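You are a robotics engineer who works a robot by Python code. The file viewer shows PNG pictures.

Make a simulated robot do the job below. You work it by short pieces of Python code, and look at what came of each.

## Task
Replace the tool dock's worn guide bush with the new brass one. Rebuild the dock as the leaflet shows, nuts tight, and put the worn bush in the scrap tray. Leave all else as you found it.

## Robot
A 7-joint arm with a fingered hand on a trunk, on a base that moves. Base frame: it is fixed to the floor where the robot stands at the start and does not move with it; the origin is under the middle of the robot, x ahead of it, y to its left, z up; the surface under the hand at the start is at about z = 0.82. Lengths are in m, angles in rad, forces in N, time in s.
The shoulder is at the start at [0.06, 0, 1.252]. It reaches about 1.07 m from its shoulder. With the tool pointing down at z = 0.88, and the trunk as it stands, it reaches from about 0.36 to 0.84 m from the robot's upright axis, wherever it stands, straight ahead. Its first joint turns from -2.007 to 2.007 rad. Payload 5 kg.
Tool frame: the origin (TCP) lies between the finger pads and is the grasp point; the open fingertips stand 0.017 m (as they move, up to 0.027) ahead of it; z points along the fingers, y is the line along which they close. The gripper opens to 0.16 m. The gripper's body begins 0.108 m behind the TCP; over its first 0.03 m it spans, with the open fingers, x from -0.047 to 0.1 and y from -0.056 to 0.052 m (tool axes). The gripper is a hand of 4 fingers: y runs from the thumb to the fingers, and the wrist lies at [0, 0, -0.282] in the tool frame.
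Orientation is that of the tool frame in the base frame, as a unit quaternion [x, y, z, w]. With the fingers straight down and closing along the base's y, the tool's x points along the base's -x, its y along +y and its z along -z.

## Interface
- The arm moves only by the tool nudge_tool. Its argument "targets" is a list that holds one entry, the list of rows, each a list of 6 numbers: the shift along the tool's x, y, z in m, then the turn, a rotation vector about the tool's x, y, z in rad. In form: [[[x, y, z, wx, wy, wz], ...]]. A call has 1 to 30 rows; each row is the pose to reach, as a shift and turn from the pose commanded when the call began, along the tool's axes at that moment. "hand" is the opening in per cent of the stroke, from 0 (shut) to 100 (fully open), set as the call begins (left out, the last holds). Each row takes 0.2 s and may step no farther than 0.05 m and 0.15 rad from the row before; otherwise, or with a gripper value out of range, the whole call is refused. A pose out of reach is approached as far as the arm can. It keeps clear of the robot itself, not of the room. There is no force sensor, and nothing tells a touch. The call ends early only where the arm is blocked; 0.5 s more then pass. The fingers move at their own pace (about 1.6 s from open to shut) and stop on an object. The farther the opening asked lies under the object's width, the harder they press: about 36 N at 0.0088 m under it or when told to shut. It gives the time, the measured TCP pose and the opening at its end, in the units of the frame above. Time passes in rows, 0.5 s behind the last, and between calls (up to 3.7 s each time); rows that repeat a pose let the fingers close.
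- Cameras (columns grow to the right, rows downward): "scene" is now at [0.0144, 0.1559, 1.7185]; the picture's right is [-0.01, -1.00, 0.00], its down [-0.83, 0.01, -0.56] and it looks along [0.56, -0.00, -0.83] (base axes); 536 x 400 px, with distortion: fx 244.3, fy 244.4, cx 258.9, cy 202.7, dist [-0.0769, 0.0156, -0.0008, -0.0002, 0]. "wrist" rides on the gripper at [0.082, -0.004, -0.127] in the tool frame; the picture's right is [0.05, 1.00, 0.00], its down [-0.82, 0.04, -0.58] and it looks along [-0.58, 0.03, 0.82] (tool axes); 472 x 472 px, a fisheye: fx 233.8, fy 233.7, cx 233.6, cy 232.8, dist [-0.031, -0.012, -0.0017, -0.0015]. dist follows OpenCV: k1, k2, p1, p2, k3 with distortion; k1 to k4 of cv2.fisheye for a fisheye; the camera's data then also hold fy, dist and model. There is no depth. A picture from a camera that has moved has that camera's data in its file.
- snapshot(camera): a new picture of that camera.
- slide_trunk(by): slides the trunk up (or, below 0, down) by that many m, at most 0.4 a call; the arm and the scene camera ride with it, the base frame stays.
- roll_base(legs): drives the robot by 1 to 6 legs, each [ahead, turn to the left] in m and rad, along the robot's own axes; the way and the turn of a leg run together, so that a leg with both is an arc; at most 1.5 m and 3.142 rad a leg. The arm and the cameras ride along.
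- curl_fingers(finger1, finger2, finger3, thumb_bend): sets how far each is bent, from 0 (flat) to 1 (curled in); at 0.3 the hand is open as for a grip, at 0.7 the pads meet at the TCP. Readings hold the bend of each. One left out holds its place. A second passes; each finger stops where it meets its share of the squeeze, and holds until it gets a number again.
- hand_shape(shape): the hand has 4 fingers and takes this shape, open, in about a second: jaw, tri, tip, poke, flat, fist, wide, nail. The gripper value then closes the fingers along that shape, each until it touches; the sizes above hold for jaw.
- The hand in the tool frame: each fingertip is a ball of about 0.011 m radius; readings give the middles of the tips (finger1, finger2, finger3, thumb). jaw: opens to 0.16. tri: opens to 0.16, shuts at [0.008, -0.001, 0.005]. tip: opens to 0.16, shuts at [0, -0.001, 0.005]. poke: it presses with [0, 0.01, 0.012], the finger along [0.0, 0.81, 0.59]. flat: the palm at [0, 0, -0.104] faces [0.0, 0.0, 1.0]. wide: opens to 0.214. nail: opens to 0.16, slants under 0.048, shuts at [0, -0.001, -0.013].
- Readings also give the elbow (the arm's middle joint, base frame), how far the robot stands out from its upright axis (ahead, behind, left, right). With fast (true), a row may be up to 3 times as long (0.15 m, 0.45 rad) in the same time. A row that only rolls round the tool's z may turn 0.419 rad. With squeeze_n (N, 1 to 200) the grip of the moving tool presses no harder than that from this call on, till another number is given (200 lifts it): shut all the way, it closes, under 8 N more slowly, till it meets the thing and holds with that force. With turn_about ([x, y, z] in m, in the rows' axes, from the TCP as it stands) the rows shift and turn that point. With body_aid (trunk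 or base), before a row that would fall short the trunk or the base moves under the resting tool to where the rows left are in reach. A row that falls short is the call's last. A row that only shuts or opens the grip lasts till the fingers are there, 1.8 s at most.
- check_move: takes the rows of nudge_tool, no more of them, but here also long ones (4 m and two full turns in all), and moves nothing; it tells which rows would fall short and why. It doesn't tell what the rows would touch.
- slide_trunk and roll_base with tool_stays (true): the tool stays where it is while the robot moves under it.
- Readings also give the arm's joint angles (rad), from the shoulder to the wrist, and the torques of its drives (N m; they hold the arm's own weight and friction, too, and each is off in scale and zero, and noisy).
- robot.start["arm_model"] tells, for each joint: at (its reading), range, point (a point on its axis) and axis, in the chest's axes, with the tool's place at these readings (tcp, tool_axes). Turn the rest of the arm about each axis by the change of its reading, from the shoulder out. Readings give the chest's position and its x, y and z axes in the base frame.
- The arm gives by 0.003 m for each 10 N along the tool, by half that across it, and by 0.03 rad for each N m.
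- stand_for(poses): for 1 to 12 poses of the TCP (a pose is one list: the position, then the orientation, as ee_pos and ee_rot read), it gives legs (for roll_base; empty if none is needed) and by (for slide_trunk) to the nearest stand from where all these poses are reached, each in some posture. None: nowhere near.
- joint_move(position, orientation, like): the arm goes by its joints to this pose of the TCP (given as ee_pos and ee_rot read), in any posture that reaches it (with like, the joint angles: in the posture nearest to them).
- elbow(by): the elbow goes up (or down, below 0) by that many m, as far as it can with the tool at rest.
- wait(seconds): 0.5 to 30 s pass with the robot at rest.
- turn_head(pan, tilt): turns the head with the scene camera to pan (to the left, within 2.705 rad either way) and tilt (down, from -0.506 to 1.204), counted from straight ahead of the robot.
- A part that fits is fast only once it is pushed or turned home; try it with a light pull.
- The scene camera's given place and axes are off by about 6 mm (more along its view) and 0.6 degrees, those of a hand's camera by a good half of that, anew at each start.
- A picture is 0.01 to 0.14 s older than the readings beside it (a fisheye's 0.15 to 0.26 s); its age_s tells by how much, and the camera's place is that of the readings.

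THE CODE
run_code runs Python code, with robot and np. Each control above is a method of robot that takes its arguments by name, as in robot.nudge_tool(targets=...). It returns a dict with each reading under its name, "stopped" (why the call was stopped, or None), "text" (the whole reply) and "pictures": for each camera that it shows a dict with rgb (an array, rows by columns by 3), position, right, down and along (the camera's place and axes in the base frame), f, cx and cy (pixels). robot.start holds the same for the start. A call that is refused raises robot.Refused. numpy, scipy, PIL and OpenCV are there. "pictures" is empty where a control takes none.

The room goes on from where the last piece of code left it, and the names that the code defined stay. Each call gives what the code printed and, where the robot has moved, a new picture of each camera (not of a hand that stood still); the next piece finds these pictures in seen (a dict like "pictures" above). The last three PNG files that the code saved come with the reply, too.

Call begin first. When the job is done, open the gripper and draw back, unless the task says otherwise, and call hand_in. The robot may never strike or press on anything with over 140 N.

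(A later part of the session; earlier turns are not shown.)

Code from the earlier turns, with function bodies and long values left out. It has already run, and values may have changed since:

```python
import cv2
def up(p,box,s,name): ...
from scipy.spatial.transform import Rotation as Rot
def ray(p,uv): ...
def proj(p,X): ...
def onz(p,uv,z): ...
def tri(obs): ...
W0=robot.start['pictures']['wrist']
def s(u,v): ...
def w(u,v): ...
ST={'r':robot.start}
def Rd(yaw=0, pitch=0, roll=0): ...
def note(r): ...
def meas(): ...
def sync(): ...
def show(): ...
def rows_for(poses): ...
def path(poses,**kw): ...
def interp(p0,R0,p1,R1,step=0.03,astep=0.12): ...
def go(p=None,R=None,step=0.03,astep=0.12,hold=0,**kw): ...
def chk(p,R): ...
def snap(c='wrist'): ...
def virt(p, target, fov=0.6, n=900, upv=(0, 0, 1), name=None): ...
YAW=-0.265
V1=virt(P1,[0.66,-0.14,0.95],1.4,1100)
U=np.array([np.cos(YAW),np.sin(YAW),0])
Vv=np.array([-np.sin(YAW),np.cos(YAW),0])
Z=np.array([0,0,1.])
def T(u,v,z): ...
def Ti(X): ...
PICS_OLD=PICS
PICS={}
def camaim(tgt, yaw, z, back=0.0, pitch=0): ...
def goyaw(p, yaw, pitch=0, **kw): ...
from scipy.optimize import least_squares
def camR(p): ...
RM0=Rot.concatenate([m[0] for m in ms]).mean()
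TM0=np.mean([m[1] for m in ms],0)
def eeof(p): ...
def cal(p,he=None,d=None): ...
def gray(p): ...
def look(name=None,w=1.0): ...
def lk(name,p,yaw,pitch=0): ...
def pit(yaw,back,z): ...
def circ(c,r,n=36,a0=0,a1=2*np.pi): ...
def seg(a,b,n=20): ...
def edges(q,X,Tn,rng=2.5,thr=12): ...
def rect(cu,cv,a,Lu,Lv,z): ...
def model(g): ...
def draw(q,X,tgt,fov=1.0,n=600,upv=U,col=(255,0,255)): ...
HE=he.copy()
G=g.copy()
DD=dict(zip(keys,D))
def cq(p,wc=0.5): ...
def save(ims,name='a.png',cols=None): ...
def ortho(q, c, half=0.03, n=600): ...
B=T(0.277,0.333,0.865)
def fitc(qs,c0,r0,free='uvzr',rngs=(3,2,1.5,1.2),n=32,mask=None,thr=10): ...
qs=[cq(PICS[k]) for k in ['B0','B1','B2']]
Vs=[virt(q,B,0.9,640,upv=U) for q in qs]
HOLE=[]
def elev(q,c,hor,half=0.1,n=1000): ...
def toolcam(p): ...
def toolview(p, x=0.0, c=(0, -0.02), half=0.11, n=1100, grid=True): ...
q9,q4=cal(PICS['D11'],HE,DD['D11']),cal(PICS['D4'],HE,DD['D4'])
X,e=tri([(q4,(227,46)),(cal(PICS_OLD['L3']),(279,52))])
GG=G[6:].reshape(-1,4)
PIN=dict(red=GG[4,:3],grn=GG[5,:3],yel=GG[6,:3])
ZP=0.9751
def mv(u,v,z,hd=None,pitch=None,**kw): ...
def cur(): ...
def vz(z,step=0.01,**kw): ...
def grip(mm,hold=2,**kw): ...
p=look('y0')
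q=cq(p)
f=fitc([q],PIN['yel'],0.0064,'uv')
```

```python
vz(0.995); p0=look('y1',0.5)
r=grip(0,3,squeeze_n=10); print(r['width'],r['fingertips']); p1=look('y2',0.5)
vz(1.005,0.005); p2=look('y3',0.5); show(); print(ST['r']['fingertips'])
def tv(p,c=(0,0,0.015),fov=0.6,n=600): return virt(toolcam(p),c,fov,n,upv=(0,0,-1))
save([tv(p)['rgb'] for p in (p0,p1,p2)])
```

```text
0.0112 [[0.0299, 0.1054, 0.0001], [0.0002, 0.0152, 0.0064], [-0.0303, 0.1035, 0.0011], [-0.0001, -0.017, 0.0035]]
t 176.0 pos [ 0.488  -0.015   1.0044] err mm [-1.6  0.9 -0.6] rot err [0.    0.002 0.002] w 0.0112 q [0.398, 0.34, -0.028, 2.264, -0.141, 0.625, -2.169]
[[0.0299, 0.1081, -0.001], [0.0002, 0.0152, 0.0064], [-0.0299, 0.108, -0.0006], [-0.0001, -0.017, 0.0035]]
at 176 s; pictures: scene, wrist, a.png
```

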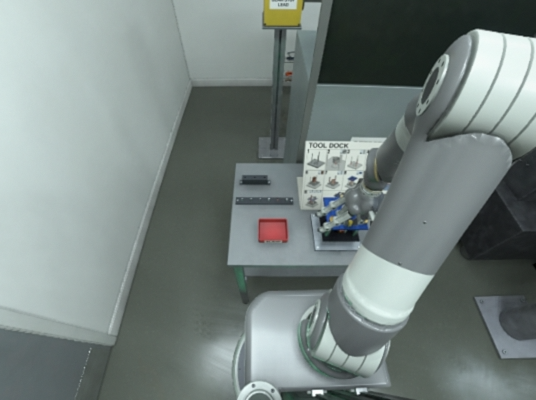

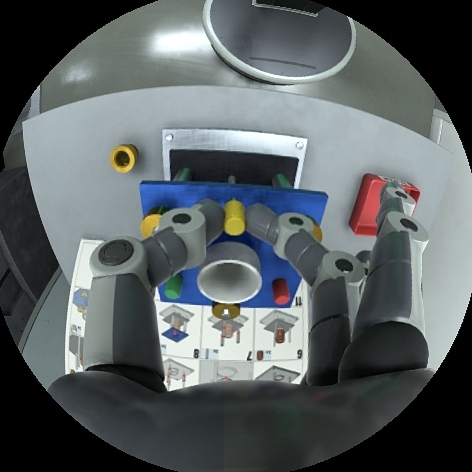

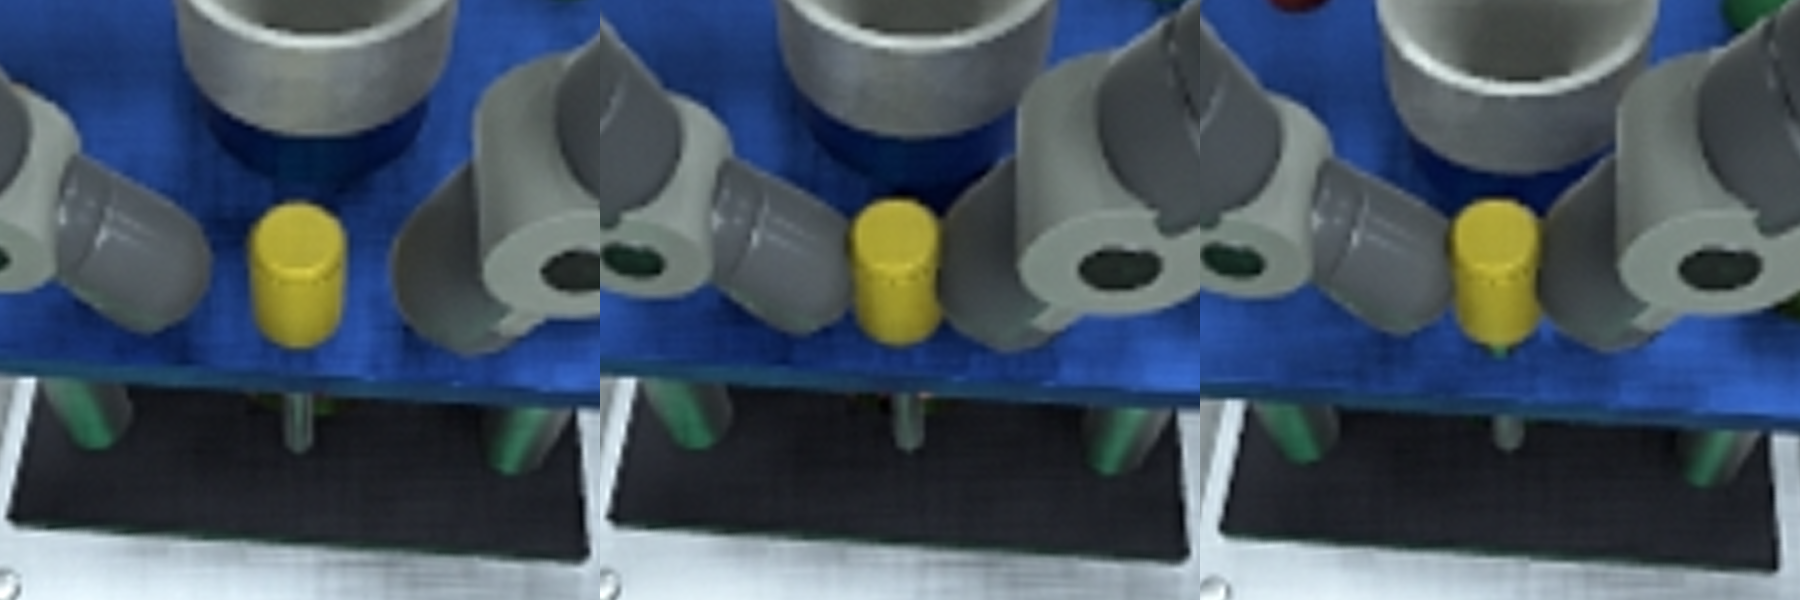

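```python
vz(1.085,0.008); p3=look('y4',0.5)
mv(0.05,0.25,1.085,-0.8); mv(*HOLE[0][:2],1.0,-1.57); vz(0.95); p4=look('y5'); show()
save([tv(p,(0,0,0.035),0.55,800)['rgb'] for p in (p3,p4)])
```

```text
t 186.5 pos [0.907  0.2624 0.9489] err mm [-1.3  0.3 -1.1] rot err [-0.003 -0.002  0.   ] w 0.0102 q [-0.353, 1.119, -0.12, 0.958, -0.227, 1.257, -0.106]
at 186 s; pictures: scene, wrist, a.png
```

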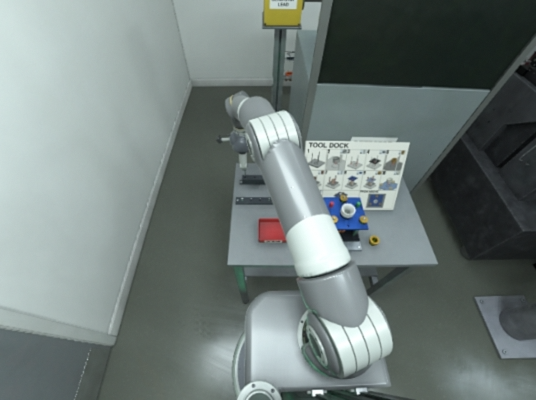

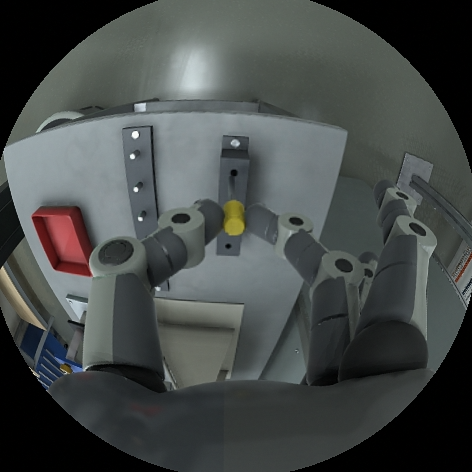

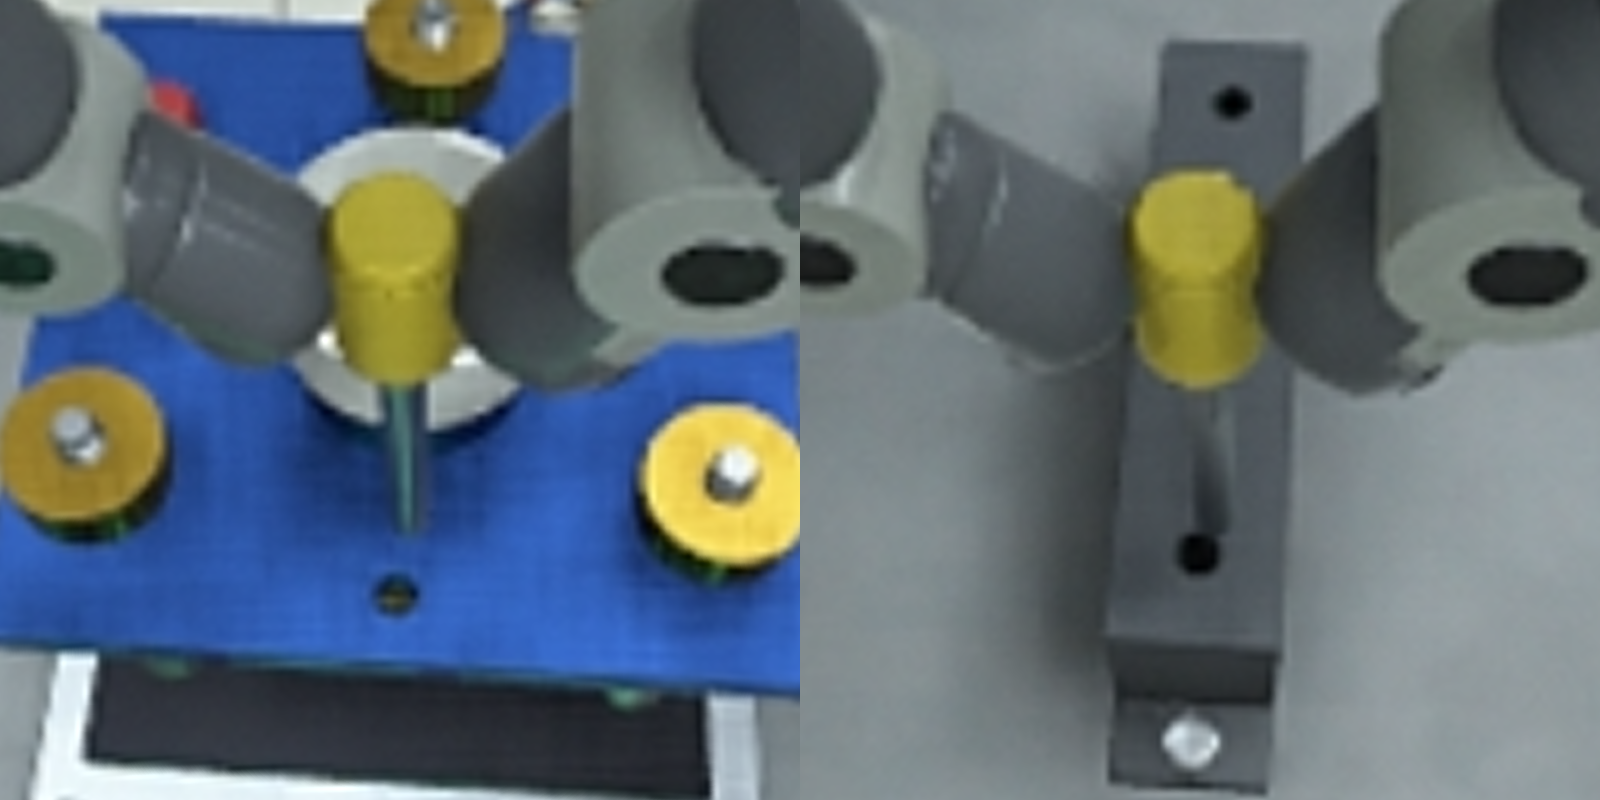

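```python
def onplane(V,uv,n,d):
    r=ray(V,uv)[0]; n=np.array(n,float); t=(d-V['position']@n)/(r@n); return V['position']+t*r
# y1: pin hanging in the plate
q=cq(PICS['y1']); Vt=tv(PICS['y1'])
ax=q['Rt'].inv().apply(T(*PIN['yel'])-q['tcp']); print('top in tool',ax)
print('tip edge',onplane(Vt,(299,452),(1,0,0),ax[0]+0.0025))
print('head top',onplane(Vt,(297,238),(0,0,1),ax[2]))
# old side view
qo=cal(PICS_OLD['SL1']); Vo=virt(PICS_OLD['SL1'],T(0,0,0.91),0.8,1100)
for nm,uv,vv in [('yel tip',(760,541),0.0004),('yel top',(779,188),0.0004),('red tip',(366,602),0.049),('red top',(352,195),0.049)]:
    px=proj(PICS_OLD['SL1'],Vo['position']+ray(Vo,uv)); print(nm,Ti(onplane(qo,px,Vv,T(0,vv,0)@Vv)))
q=cq(PICS['y4']); print('plate hole',fitc([q],np.r_[PIN['yel'][:2],ZP],0.0035,'uvr'))
save([tv(PICS[k],(0,0,0.06),0.16,600)['rgb'] for k in ('y1','y4','y5')])
```

```text
top in tool [-0.0001  0.     -0.0027]
tip edge [0.0024 0.0001 0.0775]
head top [-0.0004  0.0005 -0.0027]
yel tip [-0.0513  0.0004  0.9139]
yel top [-0.0514  0.0004  0.9968]
red tip [0.0348 0.049  0.9124]
red top [0.0339 0.049  0.997 ]
plate hole (array([-0.0522,  0.0013,  0.9751,  0.0037]), 0.07, 32)
at 186 s; pictures: a.png
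```

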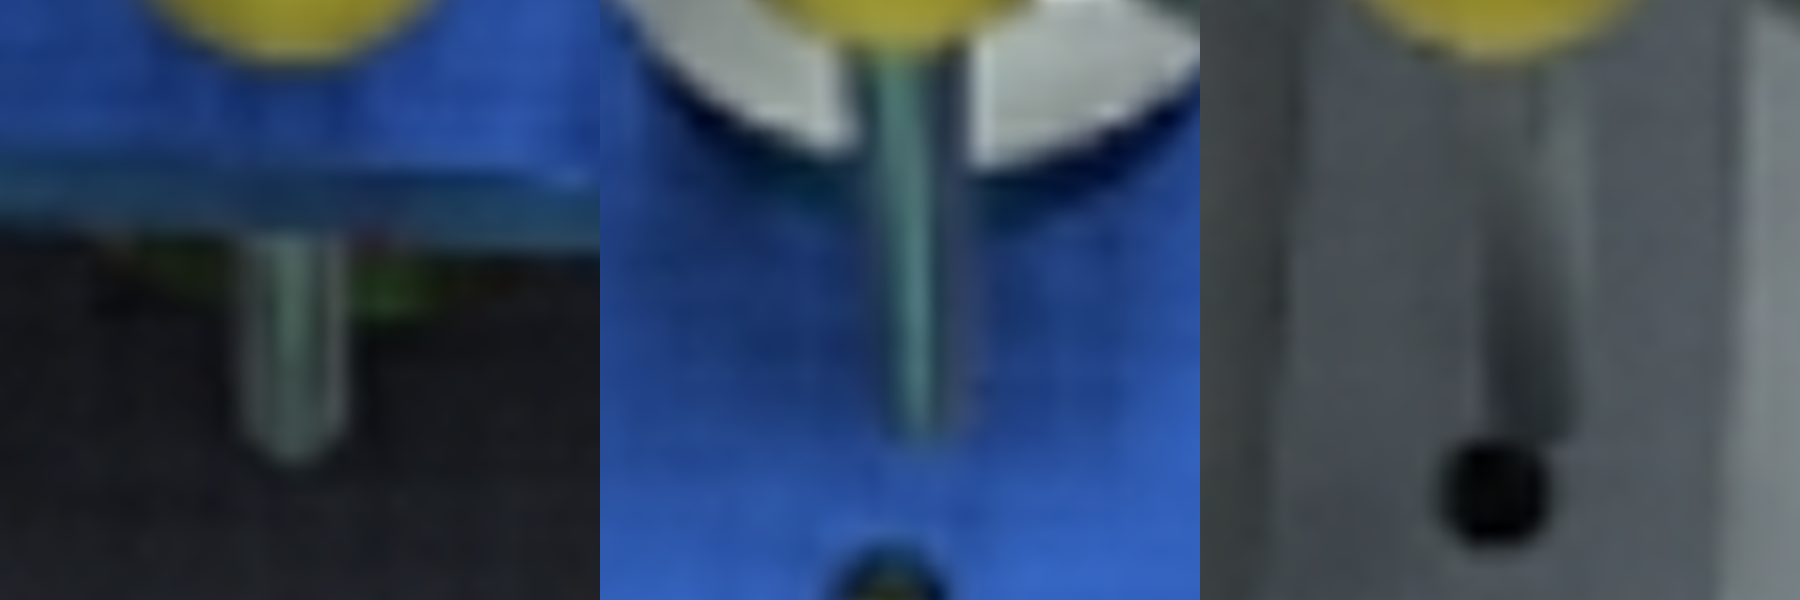

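```python
ST['tilt']=np.zeros(3)
def Rfull(yaw,pitch,tilt): return Rd(yaw,pitch)*Rot.from_rotvec(tilt)
def goyaw(p,yaw,pitch=0,tilt=None,**kw):
    y0=ST['yaw']; p0=ST['p']; p=np.array(p,float); pt0=ST['pitch']; t0=ST['tilt']; t1=t0 if tilt is None else np.array(tilt,float)
    n=max(1,int(np.ceil(abs(yaw-y0)/kw.pop('astep',0.13)-1e-6)),int(np.ceil(np.linalg.norm(p-p0)/kw.pop('step',0.03)-1e-6)),int(np.ceil(abs(pitch-pt0)/0.06)),int(np.ceil(np.linalg.norm(t1-t0)/0.04)))
    hold=kw.pop('hold',0)
    pars=[(p0+(p-p0)*k/n,y0+(yaw-y0)*k/n,pt0+(pitch-pt0)*k/n,t0+(t1-t0)*k/n) for k in range(1,n+1)]
    pars+=[pars[-1]]*hold
    m=20 if abs(yaw-y0)>2.5 else 30
    for i in range(0,len(pars),m):
        ch=pars[i:i+m]
        r=path([(a,Rfull(b,c,d)) for a,b,c,d in ch],**kw); kw.pop('hand',None)
        if r.get('stopped'): raise RuntimeError('stopped '+str(r['stopped']))
        ST['yaw'],ST['pitch'],ST['tilt']=ch[-1][1:]
    return r
def put(pt,axis,tgt,hd=None,**kw):
    # bring the held point pt (tool frame) to tgt (table frame) with its axis (tool frame, pointing down) vertical
    a=np.array(axis,float); a/=np.linalg.norm(a); c=np.cross(a,[0,0,1.]); tilt=c/max(np.linalg.norm(c),1e-9)*np.arccos(np.clip(a[2],-1,1))
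    yaw=ST['yaw'] if hd is None else YAW+hd
    return goyaw(T(*tgt)-Rfull(yaw,0,tilt).apply(pt),yaw,0,tilt,**kw)
def intool(q,X): return q['Rt'].inv().apply(np.array(X)-q['tcp'])
def fromtool(q,x): return Ti(q['tcp']+q['Rt'].apply(np.array(x,float)))
Vz=tv(PICS['y1'],(0,0,0.06),0.16,600)
c0=onplane(Vz,(295,467),(0,0,1),0.0808); print(c0)
def pintip(uv,z=0.0808): return onplane(Vz,uv,(0,0,1),z)-np.array([c0[0]+0.0001,c0[1],0])
tip=pintip((334,448)); top=onplane(tv(PICS['y5'],(0,0,0.035),0.55,800),(395,226),(0,0,1),-0.0027); print(tip,top)
axis=tip-top
put(tip,axis,np.r_[HOLE[0][:2],0.867]); p=look('y6'); q=cq(p); show()
f=fitc([q],HOLE[1][:3],0.0035,'uv'); print(f,HOLE[1])
f=fitc([q],HOLE[0][:3],0.0035,'uv'); print(f,HOLE[0],fromtool(q,tip))
save([tv(p,(0,0,0.06),0.16,600)['rgb'],tv(p,(0,0,0.035),0.55,600)['rgb']])
```

```text
[0.0016 0.0002 0.0808]
[-0.0014 -0.0022  0.0808] [-0.0007  0.0005 -0.0027]
t 188.1 pos [0.9079 0.2634 0.9467] err mm [-0.1  0.4 -1.1] rot err [-0.001  0.004  0.002] w 0.0102 q [-0.354, 1.094, -0.115, 1.012, -0.206, 1.187, -0.084]
(array([0.2773, 0.3314, 0.8611, 0.0035]), 0.14, 21) [0.2781 0.3335 0.8611 0.0035]
(array([0.2793, 0.3785, 0.861 , 0.0035]), 0.16, 27) [0.2789 0.3784 0.861  0.0036] [0.2783 0.3784 0.8667]
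at 188 s; pictures: scene, wrist, a.png
```

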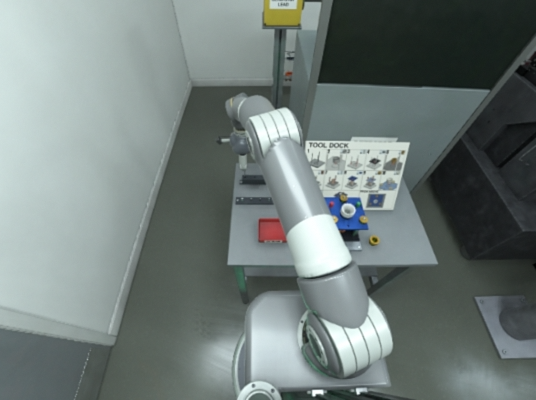

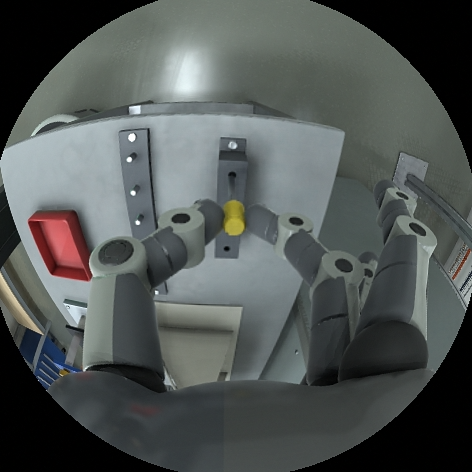

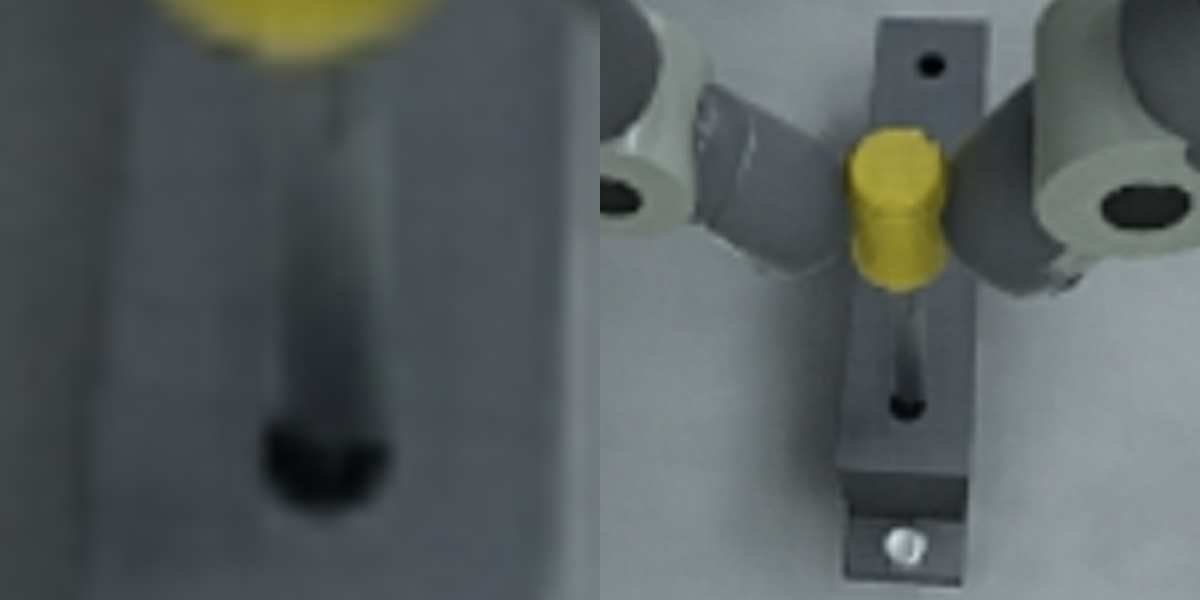

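```python
def dv(du=0,dvv=0,dz=0,step=0.01,**kw):
    c=cur(); return mv(c[0]+du,c[1]+dvv,c[2]+dz,step=step,**kw)
dv(0.0008,0); dv(dz=-0.007,step=0.003); pa=look('y7',0.5); dv(dz=-0.011,step=0.003); p=look('y8',0.5); show(); print(ST['r']['fingertips'])
save([tv(x,(0,0,0.035),0.55,700)['rgb'] for x in (pa,p)])
```

```text
t 191.5 pos [0.9083 0.2627 0.9303] err mm [-0.5 -0.   0.5] rot err [-0.001  0.004  0.002] w 0.0102 q [-0.351, 1.124, -0.112, 1.002, -0.199, 1.162, -0.077]
[[0.0296, 0.1031, 0.0006], [0.0002, 0.0152, 0.0064], [-0.0302, 0.1101, -0.003], [0.0005, -0.0182, 0.0043]]
at 192 s; pictures: scene, wrist, a.png
```

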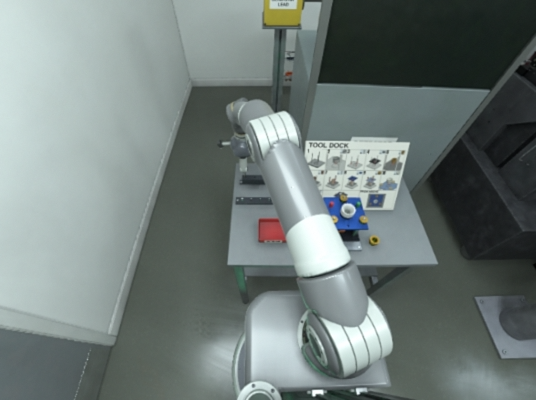

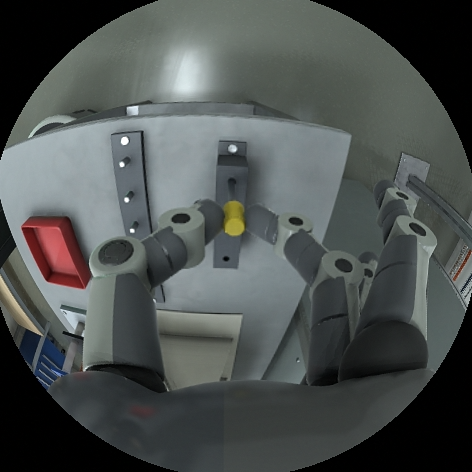

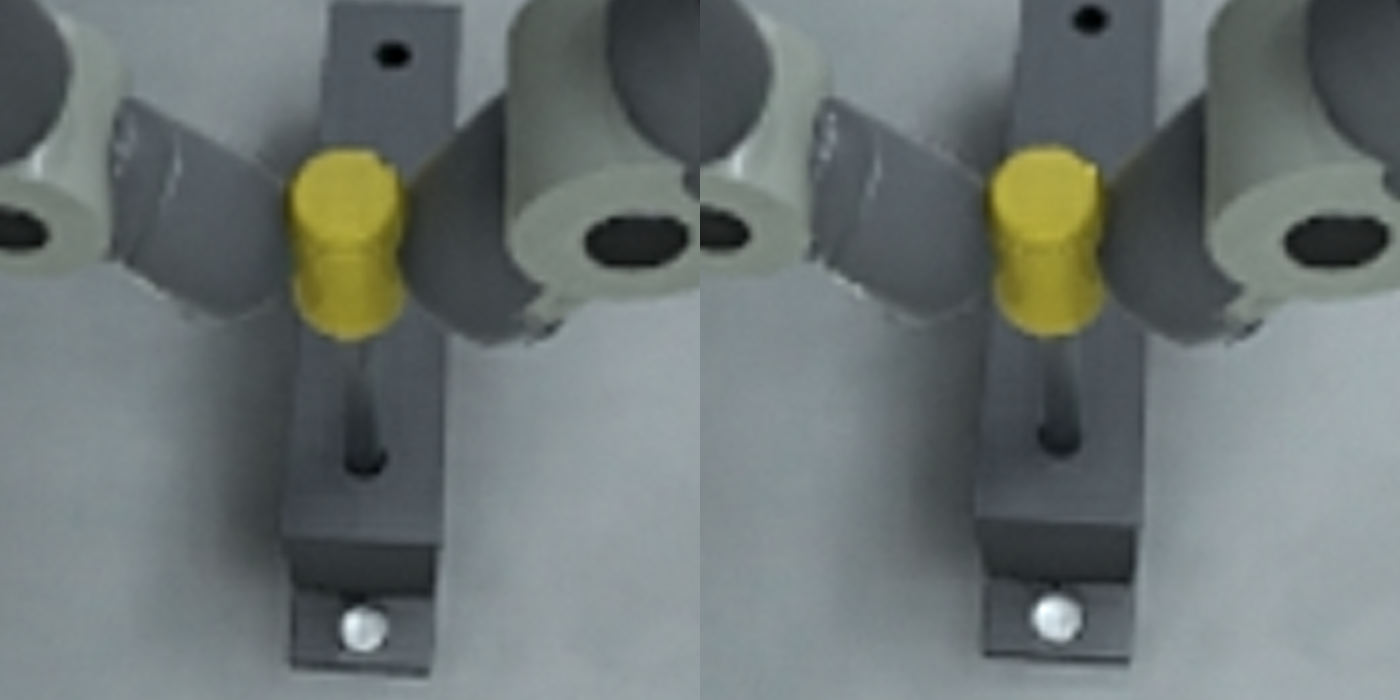

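```python
dv(dz=-0.020,step=0.004); pa=look('y9',0.5); grip(27,3); pb=look('y10',0.5); show()
vz(0.96,0.01); pc=look('y11',0.5)
vz(1.07,0.03,tilt=[0,0,0])
mv(*PIN['red'][:2],1.07,-2.2); vz(1.025); p=look('r0'); show()
q=cq(p); f=fitc([q],PIN['red'],0.0064,'uv'); print(f, intool(q,T(*f[0][:3])))
save([tv(x,(0,0,0.035),0.55,600)['rgb'] for x in (pa,pb,pc)])
save(draw(q,circ(T(*PIN['red']),0.0064)[0],T(*PIN['red']),0.8,800),'b.png')
```

```text
t 195.6 pos [0.9087 0.2637 0.9096] err mm [-0.1  1.  -0.2] rot err [-0.001  0.004  0.002] w 0.0257 q [-0.351, 1.155, -0.108, 0.991, -0.19, 1.136, -0.066]
t 204.6 pos [0.5843 0.01   1.025 ] err mm [-0.   1.2  0. ] rot err [-0.002 -0.001  0.   ] w 0.0254 q [-0.028, 0.429, -0.323, 2.059, 0.003, 0.792, -0.009]
(array([0.0324, 0.049 , 0.9973, 0.0064]), 0.37, 31) [-0.0005  0.0001  0.0275]
at 205 s; pictures: scene, wrist, a.png, b.png
```

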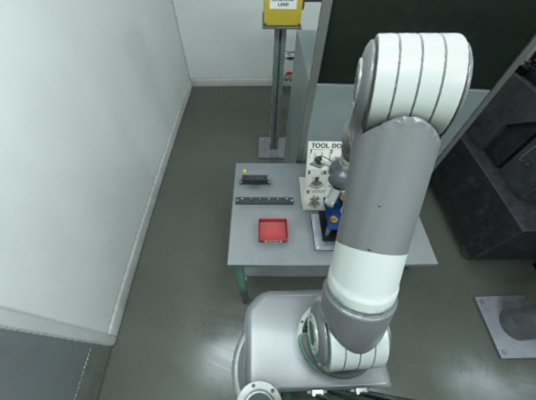

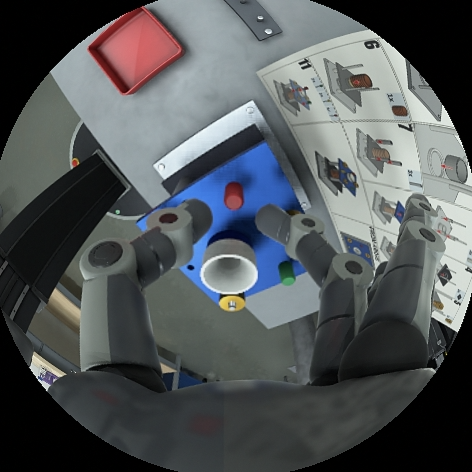

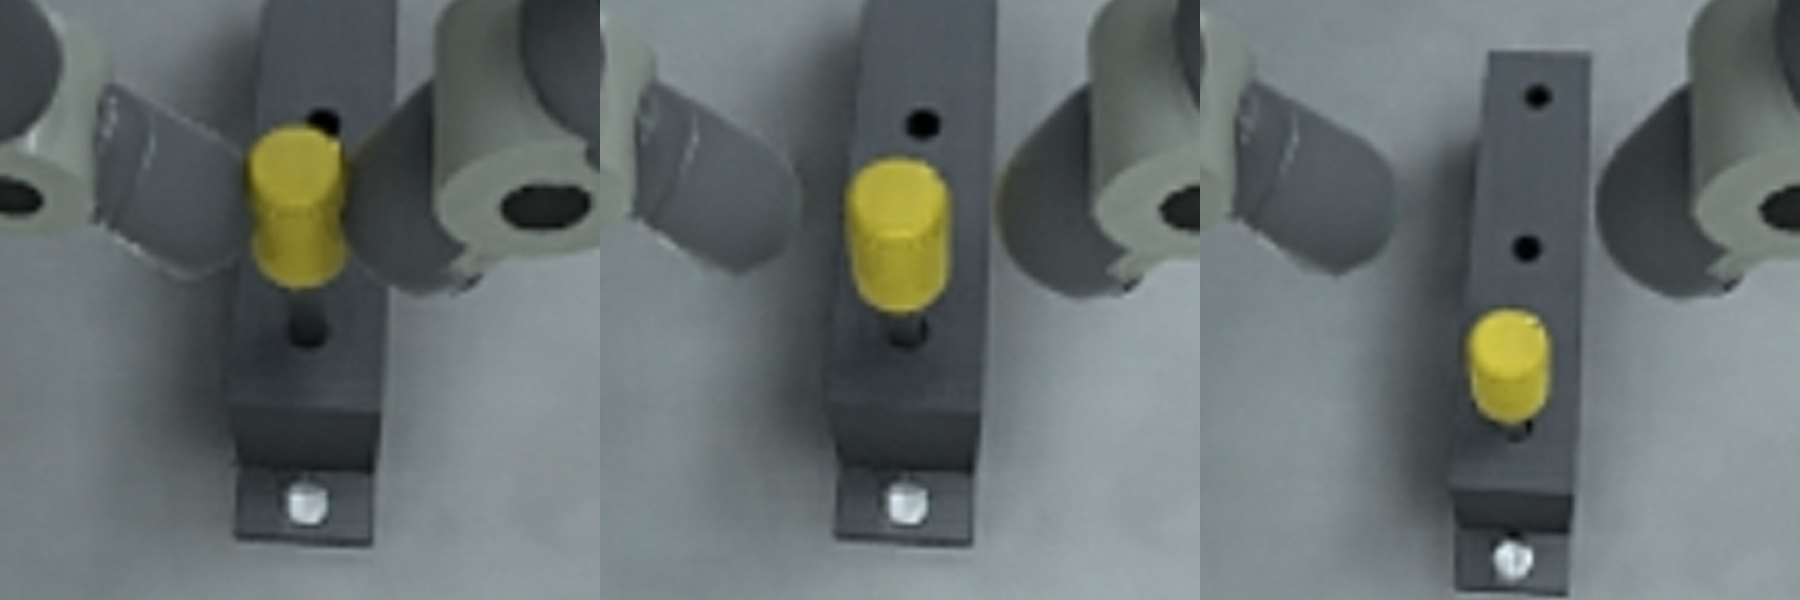

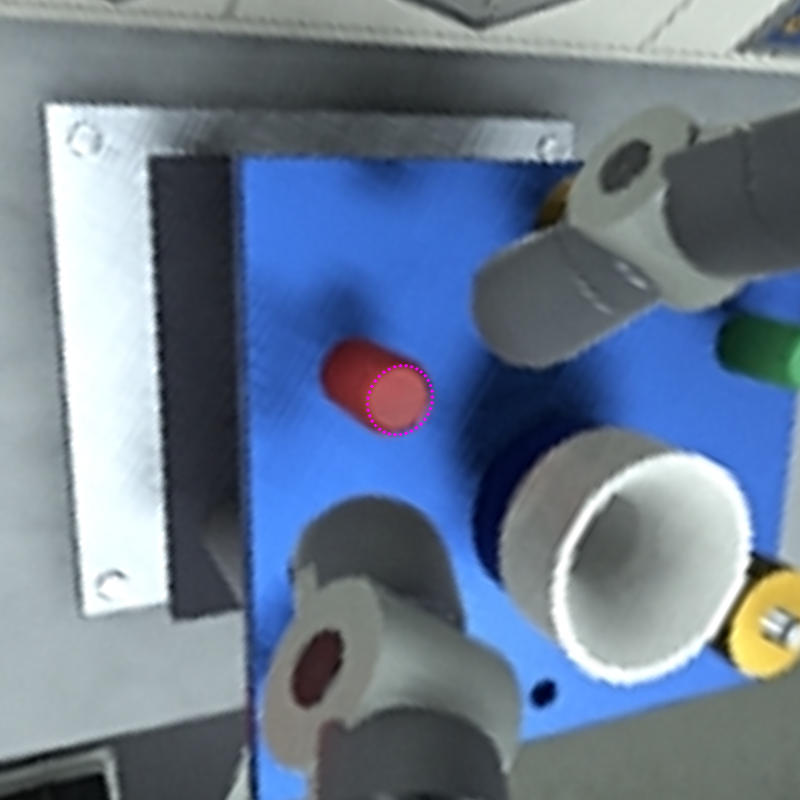

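```python
vz(0.995); p0=look('r1',0.5)
r=grip(0,3,squeeze_n=8); print(r['width'],r['fingertips'])
vz(1.005,0.005); p2=look('r3',0.5); show()
save([tv(p)['rgb'] for p in (p0,p2)],'b.png')
if 0.008<ST['r']['width']<0.016:
    vz(1.085,0.008); p3=look('r4',0.5)
    mv(*HOLE[1][:2],1.085,-1.57); vz(0.965,0.02); p4=look('r5'); show()
    save([tv(p,(0,0,0.06),0.16,600)['rgb'] for p in (p3,p4)]+[tv(p4,(0,0,0.035),0.55,600)['rgb']])
```

```text
0.0107 [[0.0297, 0.0989, 0.0029], [-0.0001, 0.0159, 0.0064], [-0.0303, 0.0982, 0.0027], [0.0001, -0.0172, 0.0045]]
t 209.3 pos [0.5838 0.0099 1.0041] err mm [-0.5  1.1 -0.9] rot err [-0.002 -0.001  0.   ] w 0.0107 q [-0.014, 0.469, -0.307, 2.066, 0.04, 0.738, -0.01]
t 217.8 pos [0.8956 0.2181 0.9653] err mm [-0.1 -0.9  0.3] rot err [-0.001  0.002  0.003] w 0.0108 q [-0.293, 1.058, -0.115, 1.037, -0.227, 1.239, -0.164]
at 218 s; pictures: scene, wrist, b.png, a.png
```

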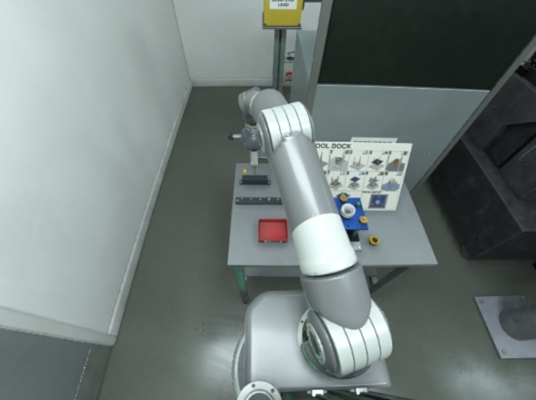

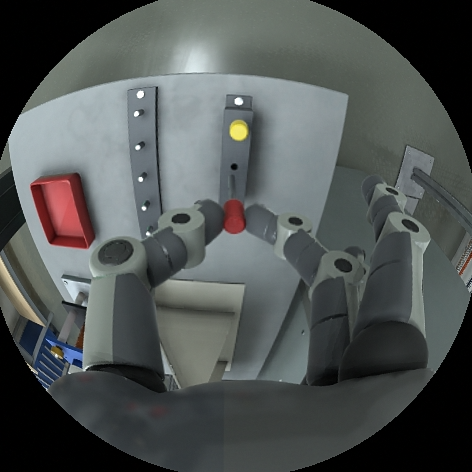

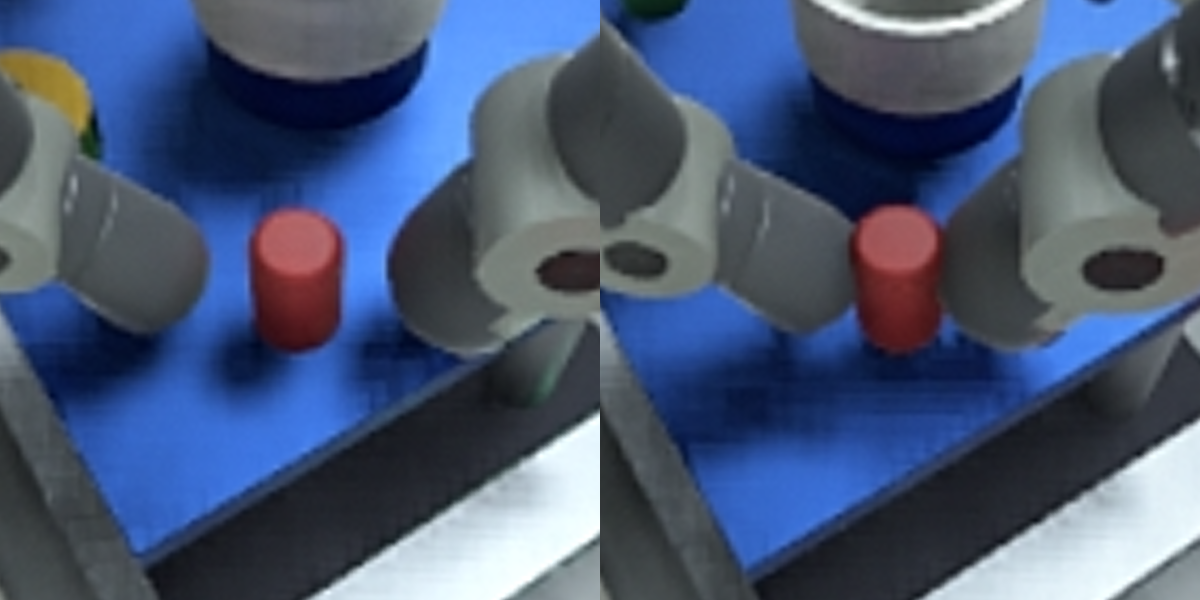

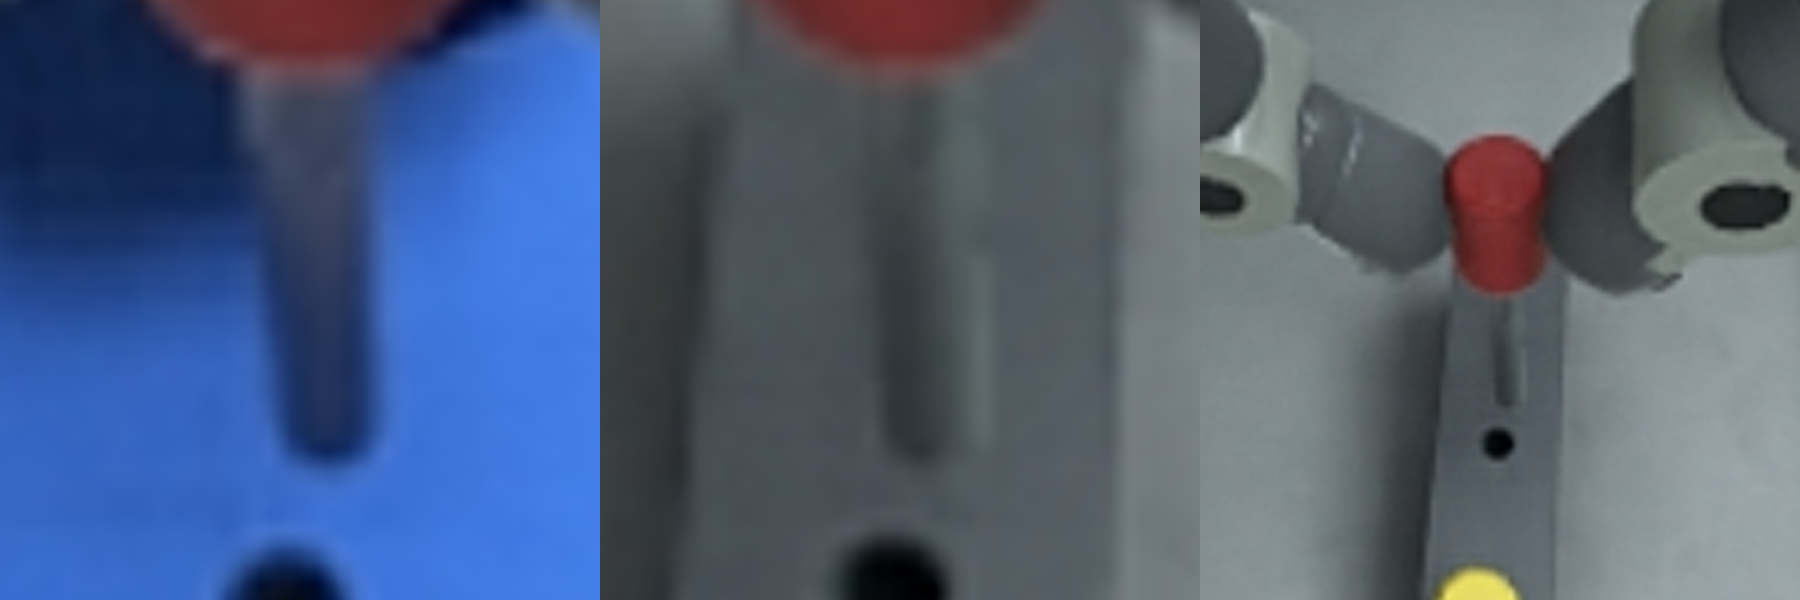

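```python
print('plate hole red',fitc([cq(PICS['r4'])],np.r_[PIN['red'][:2],ZP],0.0035,'uvr'))
V55=tv(PICS['y5'],(0,0,0.035),0.55,600)
def pinpose(tipuv,topuv,ztop=-0.0025):
    return pintip(tipuv,ztop+0.0835),onplane(V55,topuv,(0,0,1),ztop)
tip,top=pinpose((334,466),(297,172)); axis=tip-top; print(tip,top)
def pinalign(name,hole,h=0.007):
    put(tip,axis,np.r_[hole[:2],hole[2]+h],step=0.01); p=look(name); q=cq(p)
    f=fitc([q],hole[:3],0.0035,'uv'); d=f[0][:2]-fromtool(q,tip)[:2]; print(f,hole,fromtool(q,tip),d)
    save([tv(p,(0,0,0.06),0.16,600)['rgb'],tv(p,(0,0,0.035),0.55,600)['rgb']]); return d
d=pinalign('r6',HOLE[1],0.010)
```

```text
plate hole red (array([0.033 , 0.0491, 0.9751, 0.0036]), 0.04, 32)
[-0.0003 -0.0023  0.081 ] [-0.0005  0.0004 -0.0025]
(array([0.2781, 0.3341, 0.8611, 0.0035]), 0.13, 32) [0.2781 0.3335 0.8611 0.0035] [0.2776 0.3334 0.8711] [0.0006 0.0007]
at 220 s; pictures: scene, wrist, a.png
```

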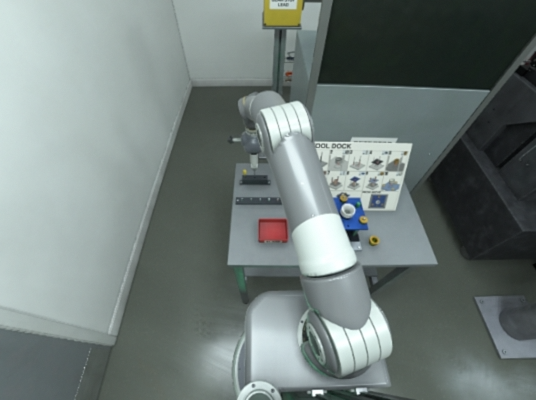

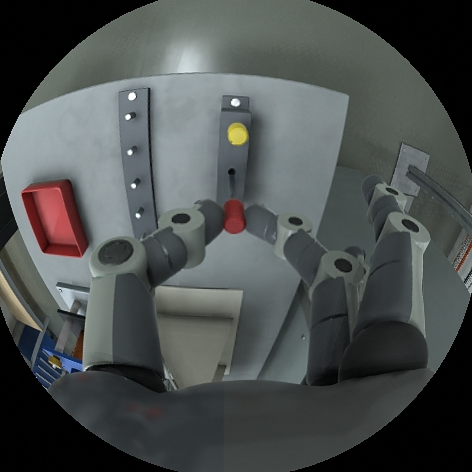

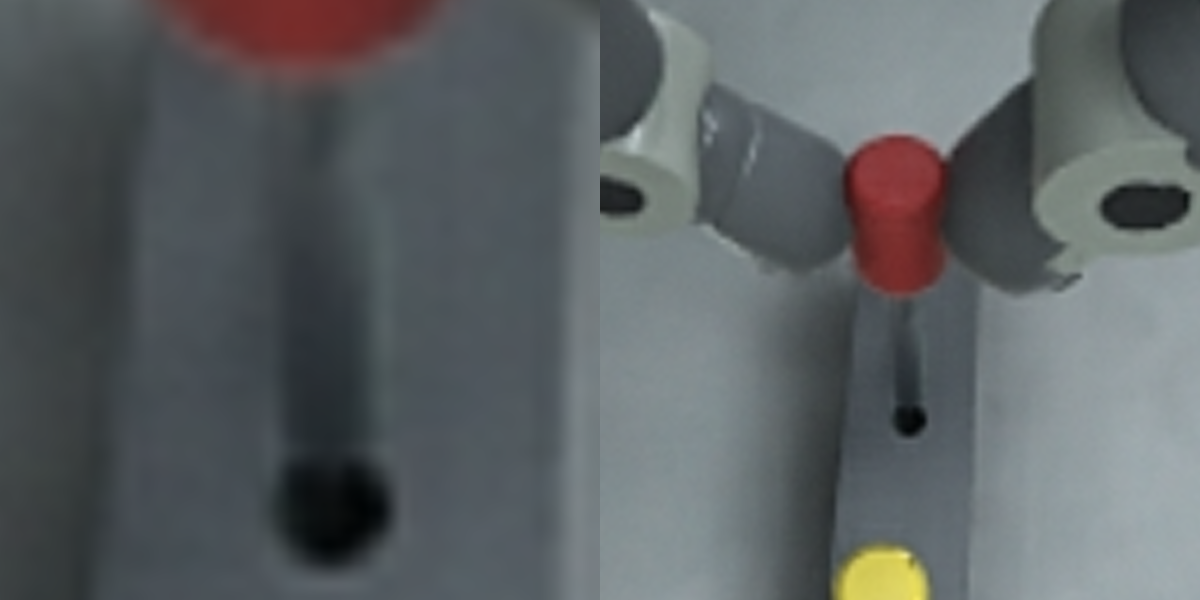

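```python
dv(0.0003,0.0004); dv(dz=-0.020,step=0.003); p=look('r7',0.5); show()
save([tv(x,(0,0,0.035),0.55,700)['rgb'] for x in (PICS['r6'],p)])
```

```text
t 222.4 pos [0.8949 0.2218 0.9324] err mm [-1.   1.9  0.3] rot err [0.001 0.003 0.   ] w 0.0108 q [-0.3, 1.084, -0.11, 1.08, -0.195, 1.117, -0.115]
at 222 s; pictures: scene, wrist, a.png
```

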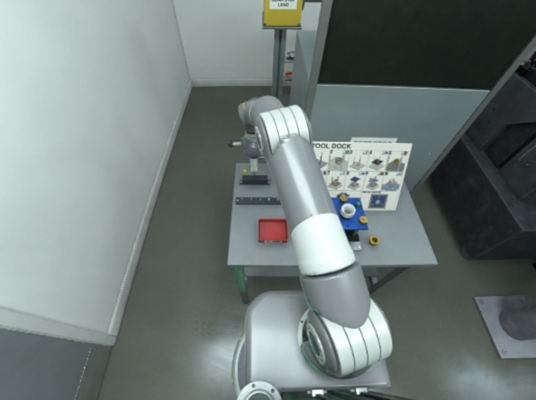

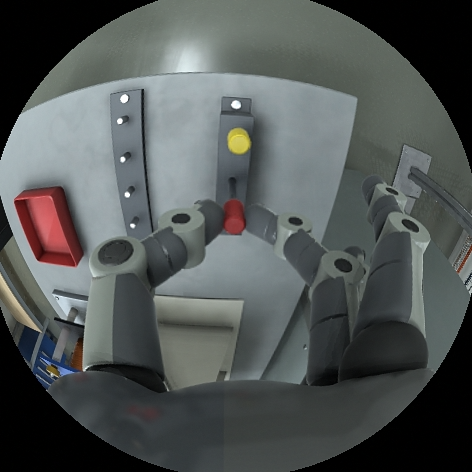

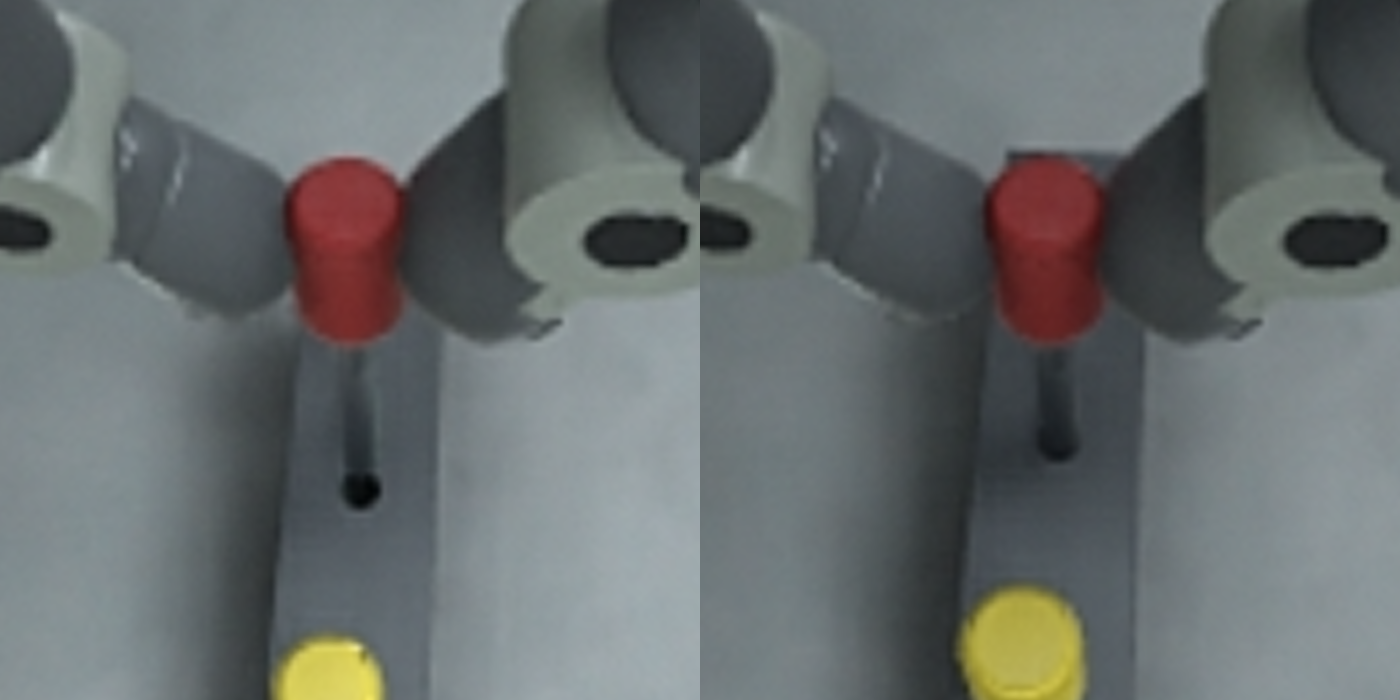

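```python
dv(dz=-0.024,step=0.004); grip(27,3); pb=look('r10',0.5)
vz(0.96,0.01); pc=look('r11',0.5)
vz(1.07,0.03,tilt=[0,0,0]); mv(0.05,0.25,1.07,-2.2)
mv(*PIN['grn'][:2],1.07,-4.1); vz(1.025); p=look('g0'); show()
q=cq(p); f=fitc([q],PIN['grn'],0.0064,'uv'); e=intool(q,T(*f[0][:3])); print(f,e)
assert np.hypot(e[0],e[1])<0.0015
vz(0.995); p0=look('g1',0.5)
r=grip(0,3,squeeze_n=8); print(r['width'],r['fingertips'])
vz(1.005,0.005); p2=look('g3',0.5); show()
save([tv(p)['rgb'] for p in (pc,p0,p2)],'b.png')
if 0.008<ST['r']['width']<0.016:
    vz(1.085,0.008); p3=look('g4',0.5); vz(1.115)
    mv(0.05,0.25,1.115,-2.2); mv(*HOLE[2][:2],1.05,-1.57); vz(0.97,0.02); p4=look('g5'); show()
    save([tv(p,(0,0,0.06),0.16,600)['rgb'] for p in (p3,p4)]+[tv(p4,(0,0,0.035),0.55,600)['rgb']])
```

```text
t 237.7 pos [ 0.5575 -0.0878  1.0262] err mm [0.9 0.1 1.2] rot err [ 0.004  0.002 -0.002] w 0.026 q [-0.154, 0.602, -0.742, 1.948, 0.305, 0.944, 1.382]
(array([ 0.0316, -0.0507,  0.9973,  0.0064]), 0.23, 25) [-0.0006 -0.0004  0.0281]
0.0101 [[0.0295, 0.1006, 0.0027], [-0.0007, 0.015, 0.0061], [-0.0301, 0.1, 0.0022], [0.0004, -0.0173, 0.0042]]
t 242.5 pos [ 0.5566 -0.0885  1.0055] err mm [ 0.  -0.6  0.5] rot err [ 0.004  0.002 -0.002] w 0.0101 q [-0.131, 0.637, -0.716, 1.953, 0.353, 0.902, 1.367]
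t 254.2 pos [0.8826 0.1756 0.9696] err mm [-0.6 -0.2 -0.4] rot err [ 0.002 -0.003  0.   ] w 0.0087 q [-0.246, 1.021, -0.14, 1.101, -0.188, 1.204, -0.232]
at 254 s; pictures: scene, wrist, b.png, a.png
```

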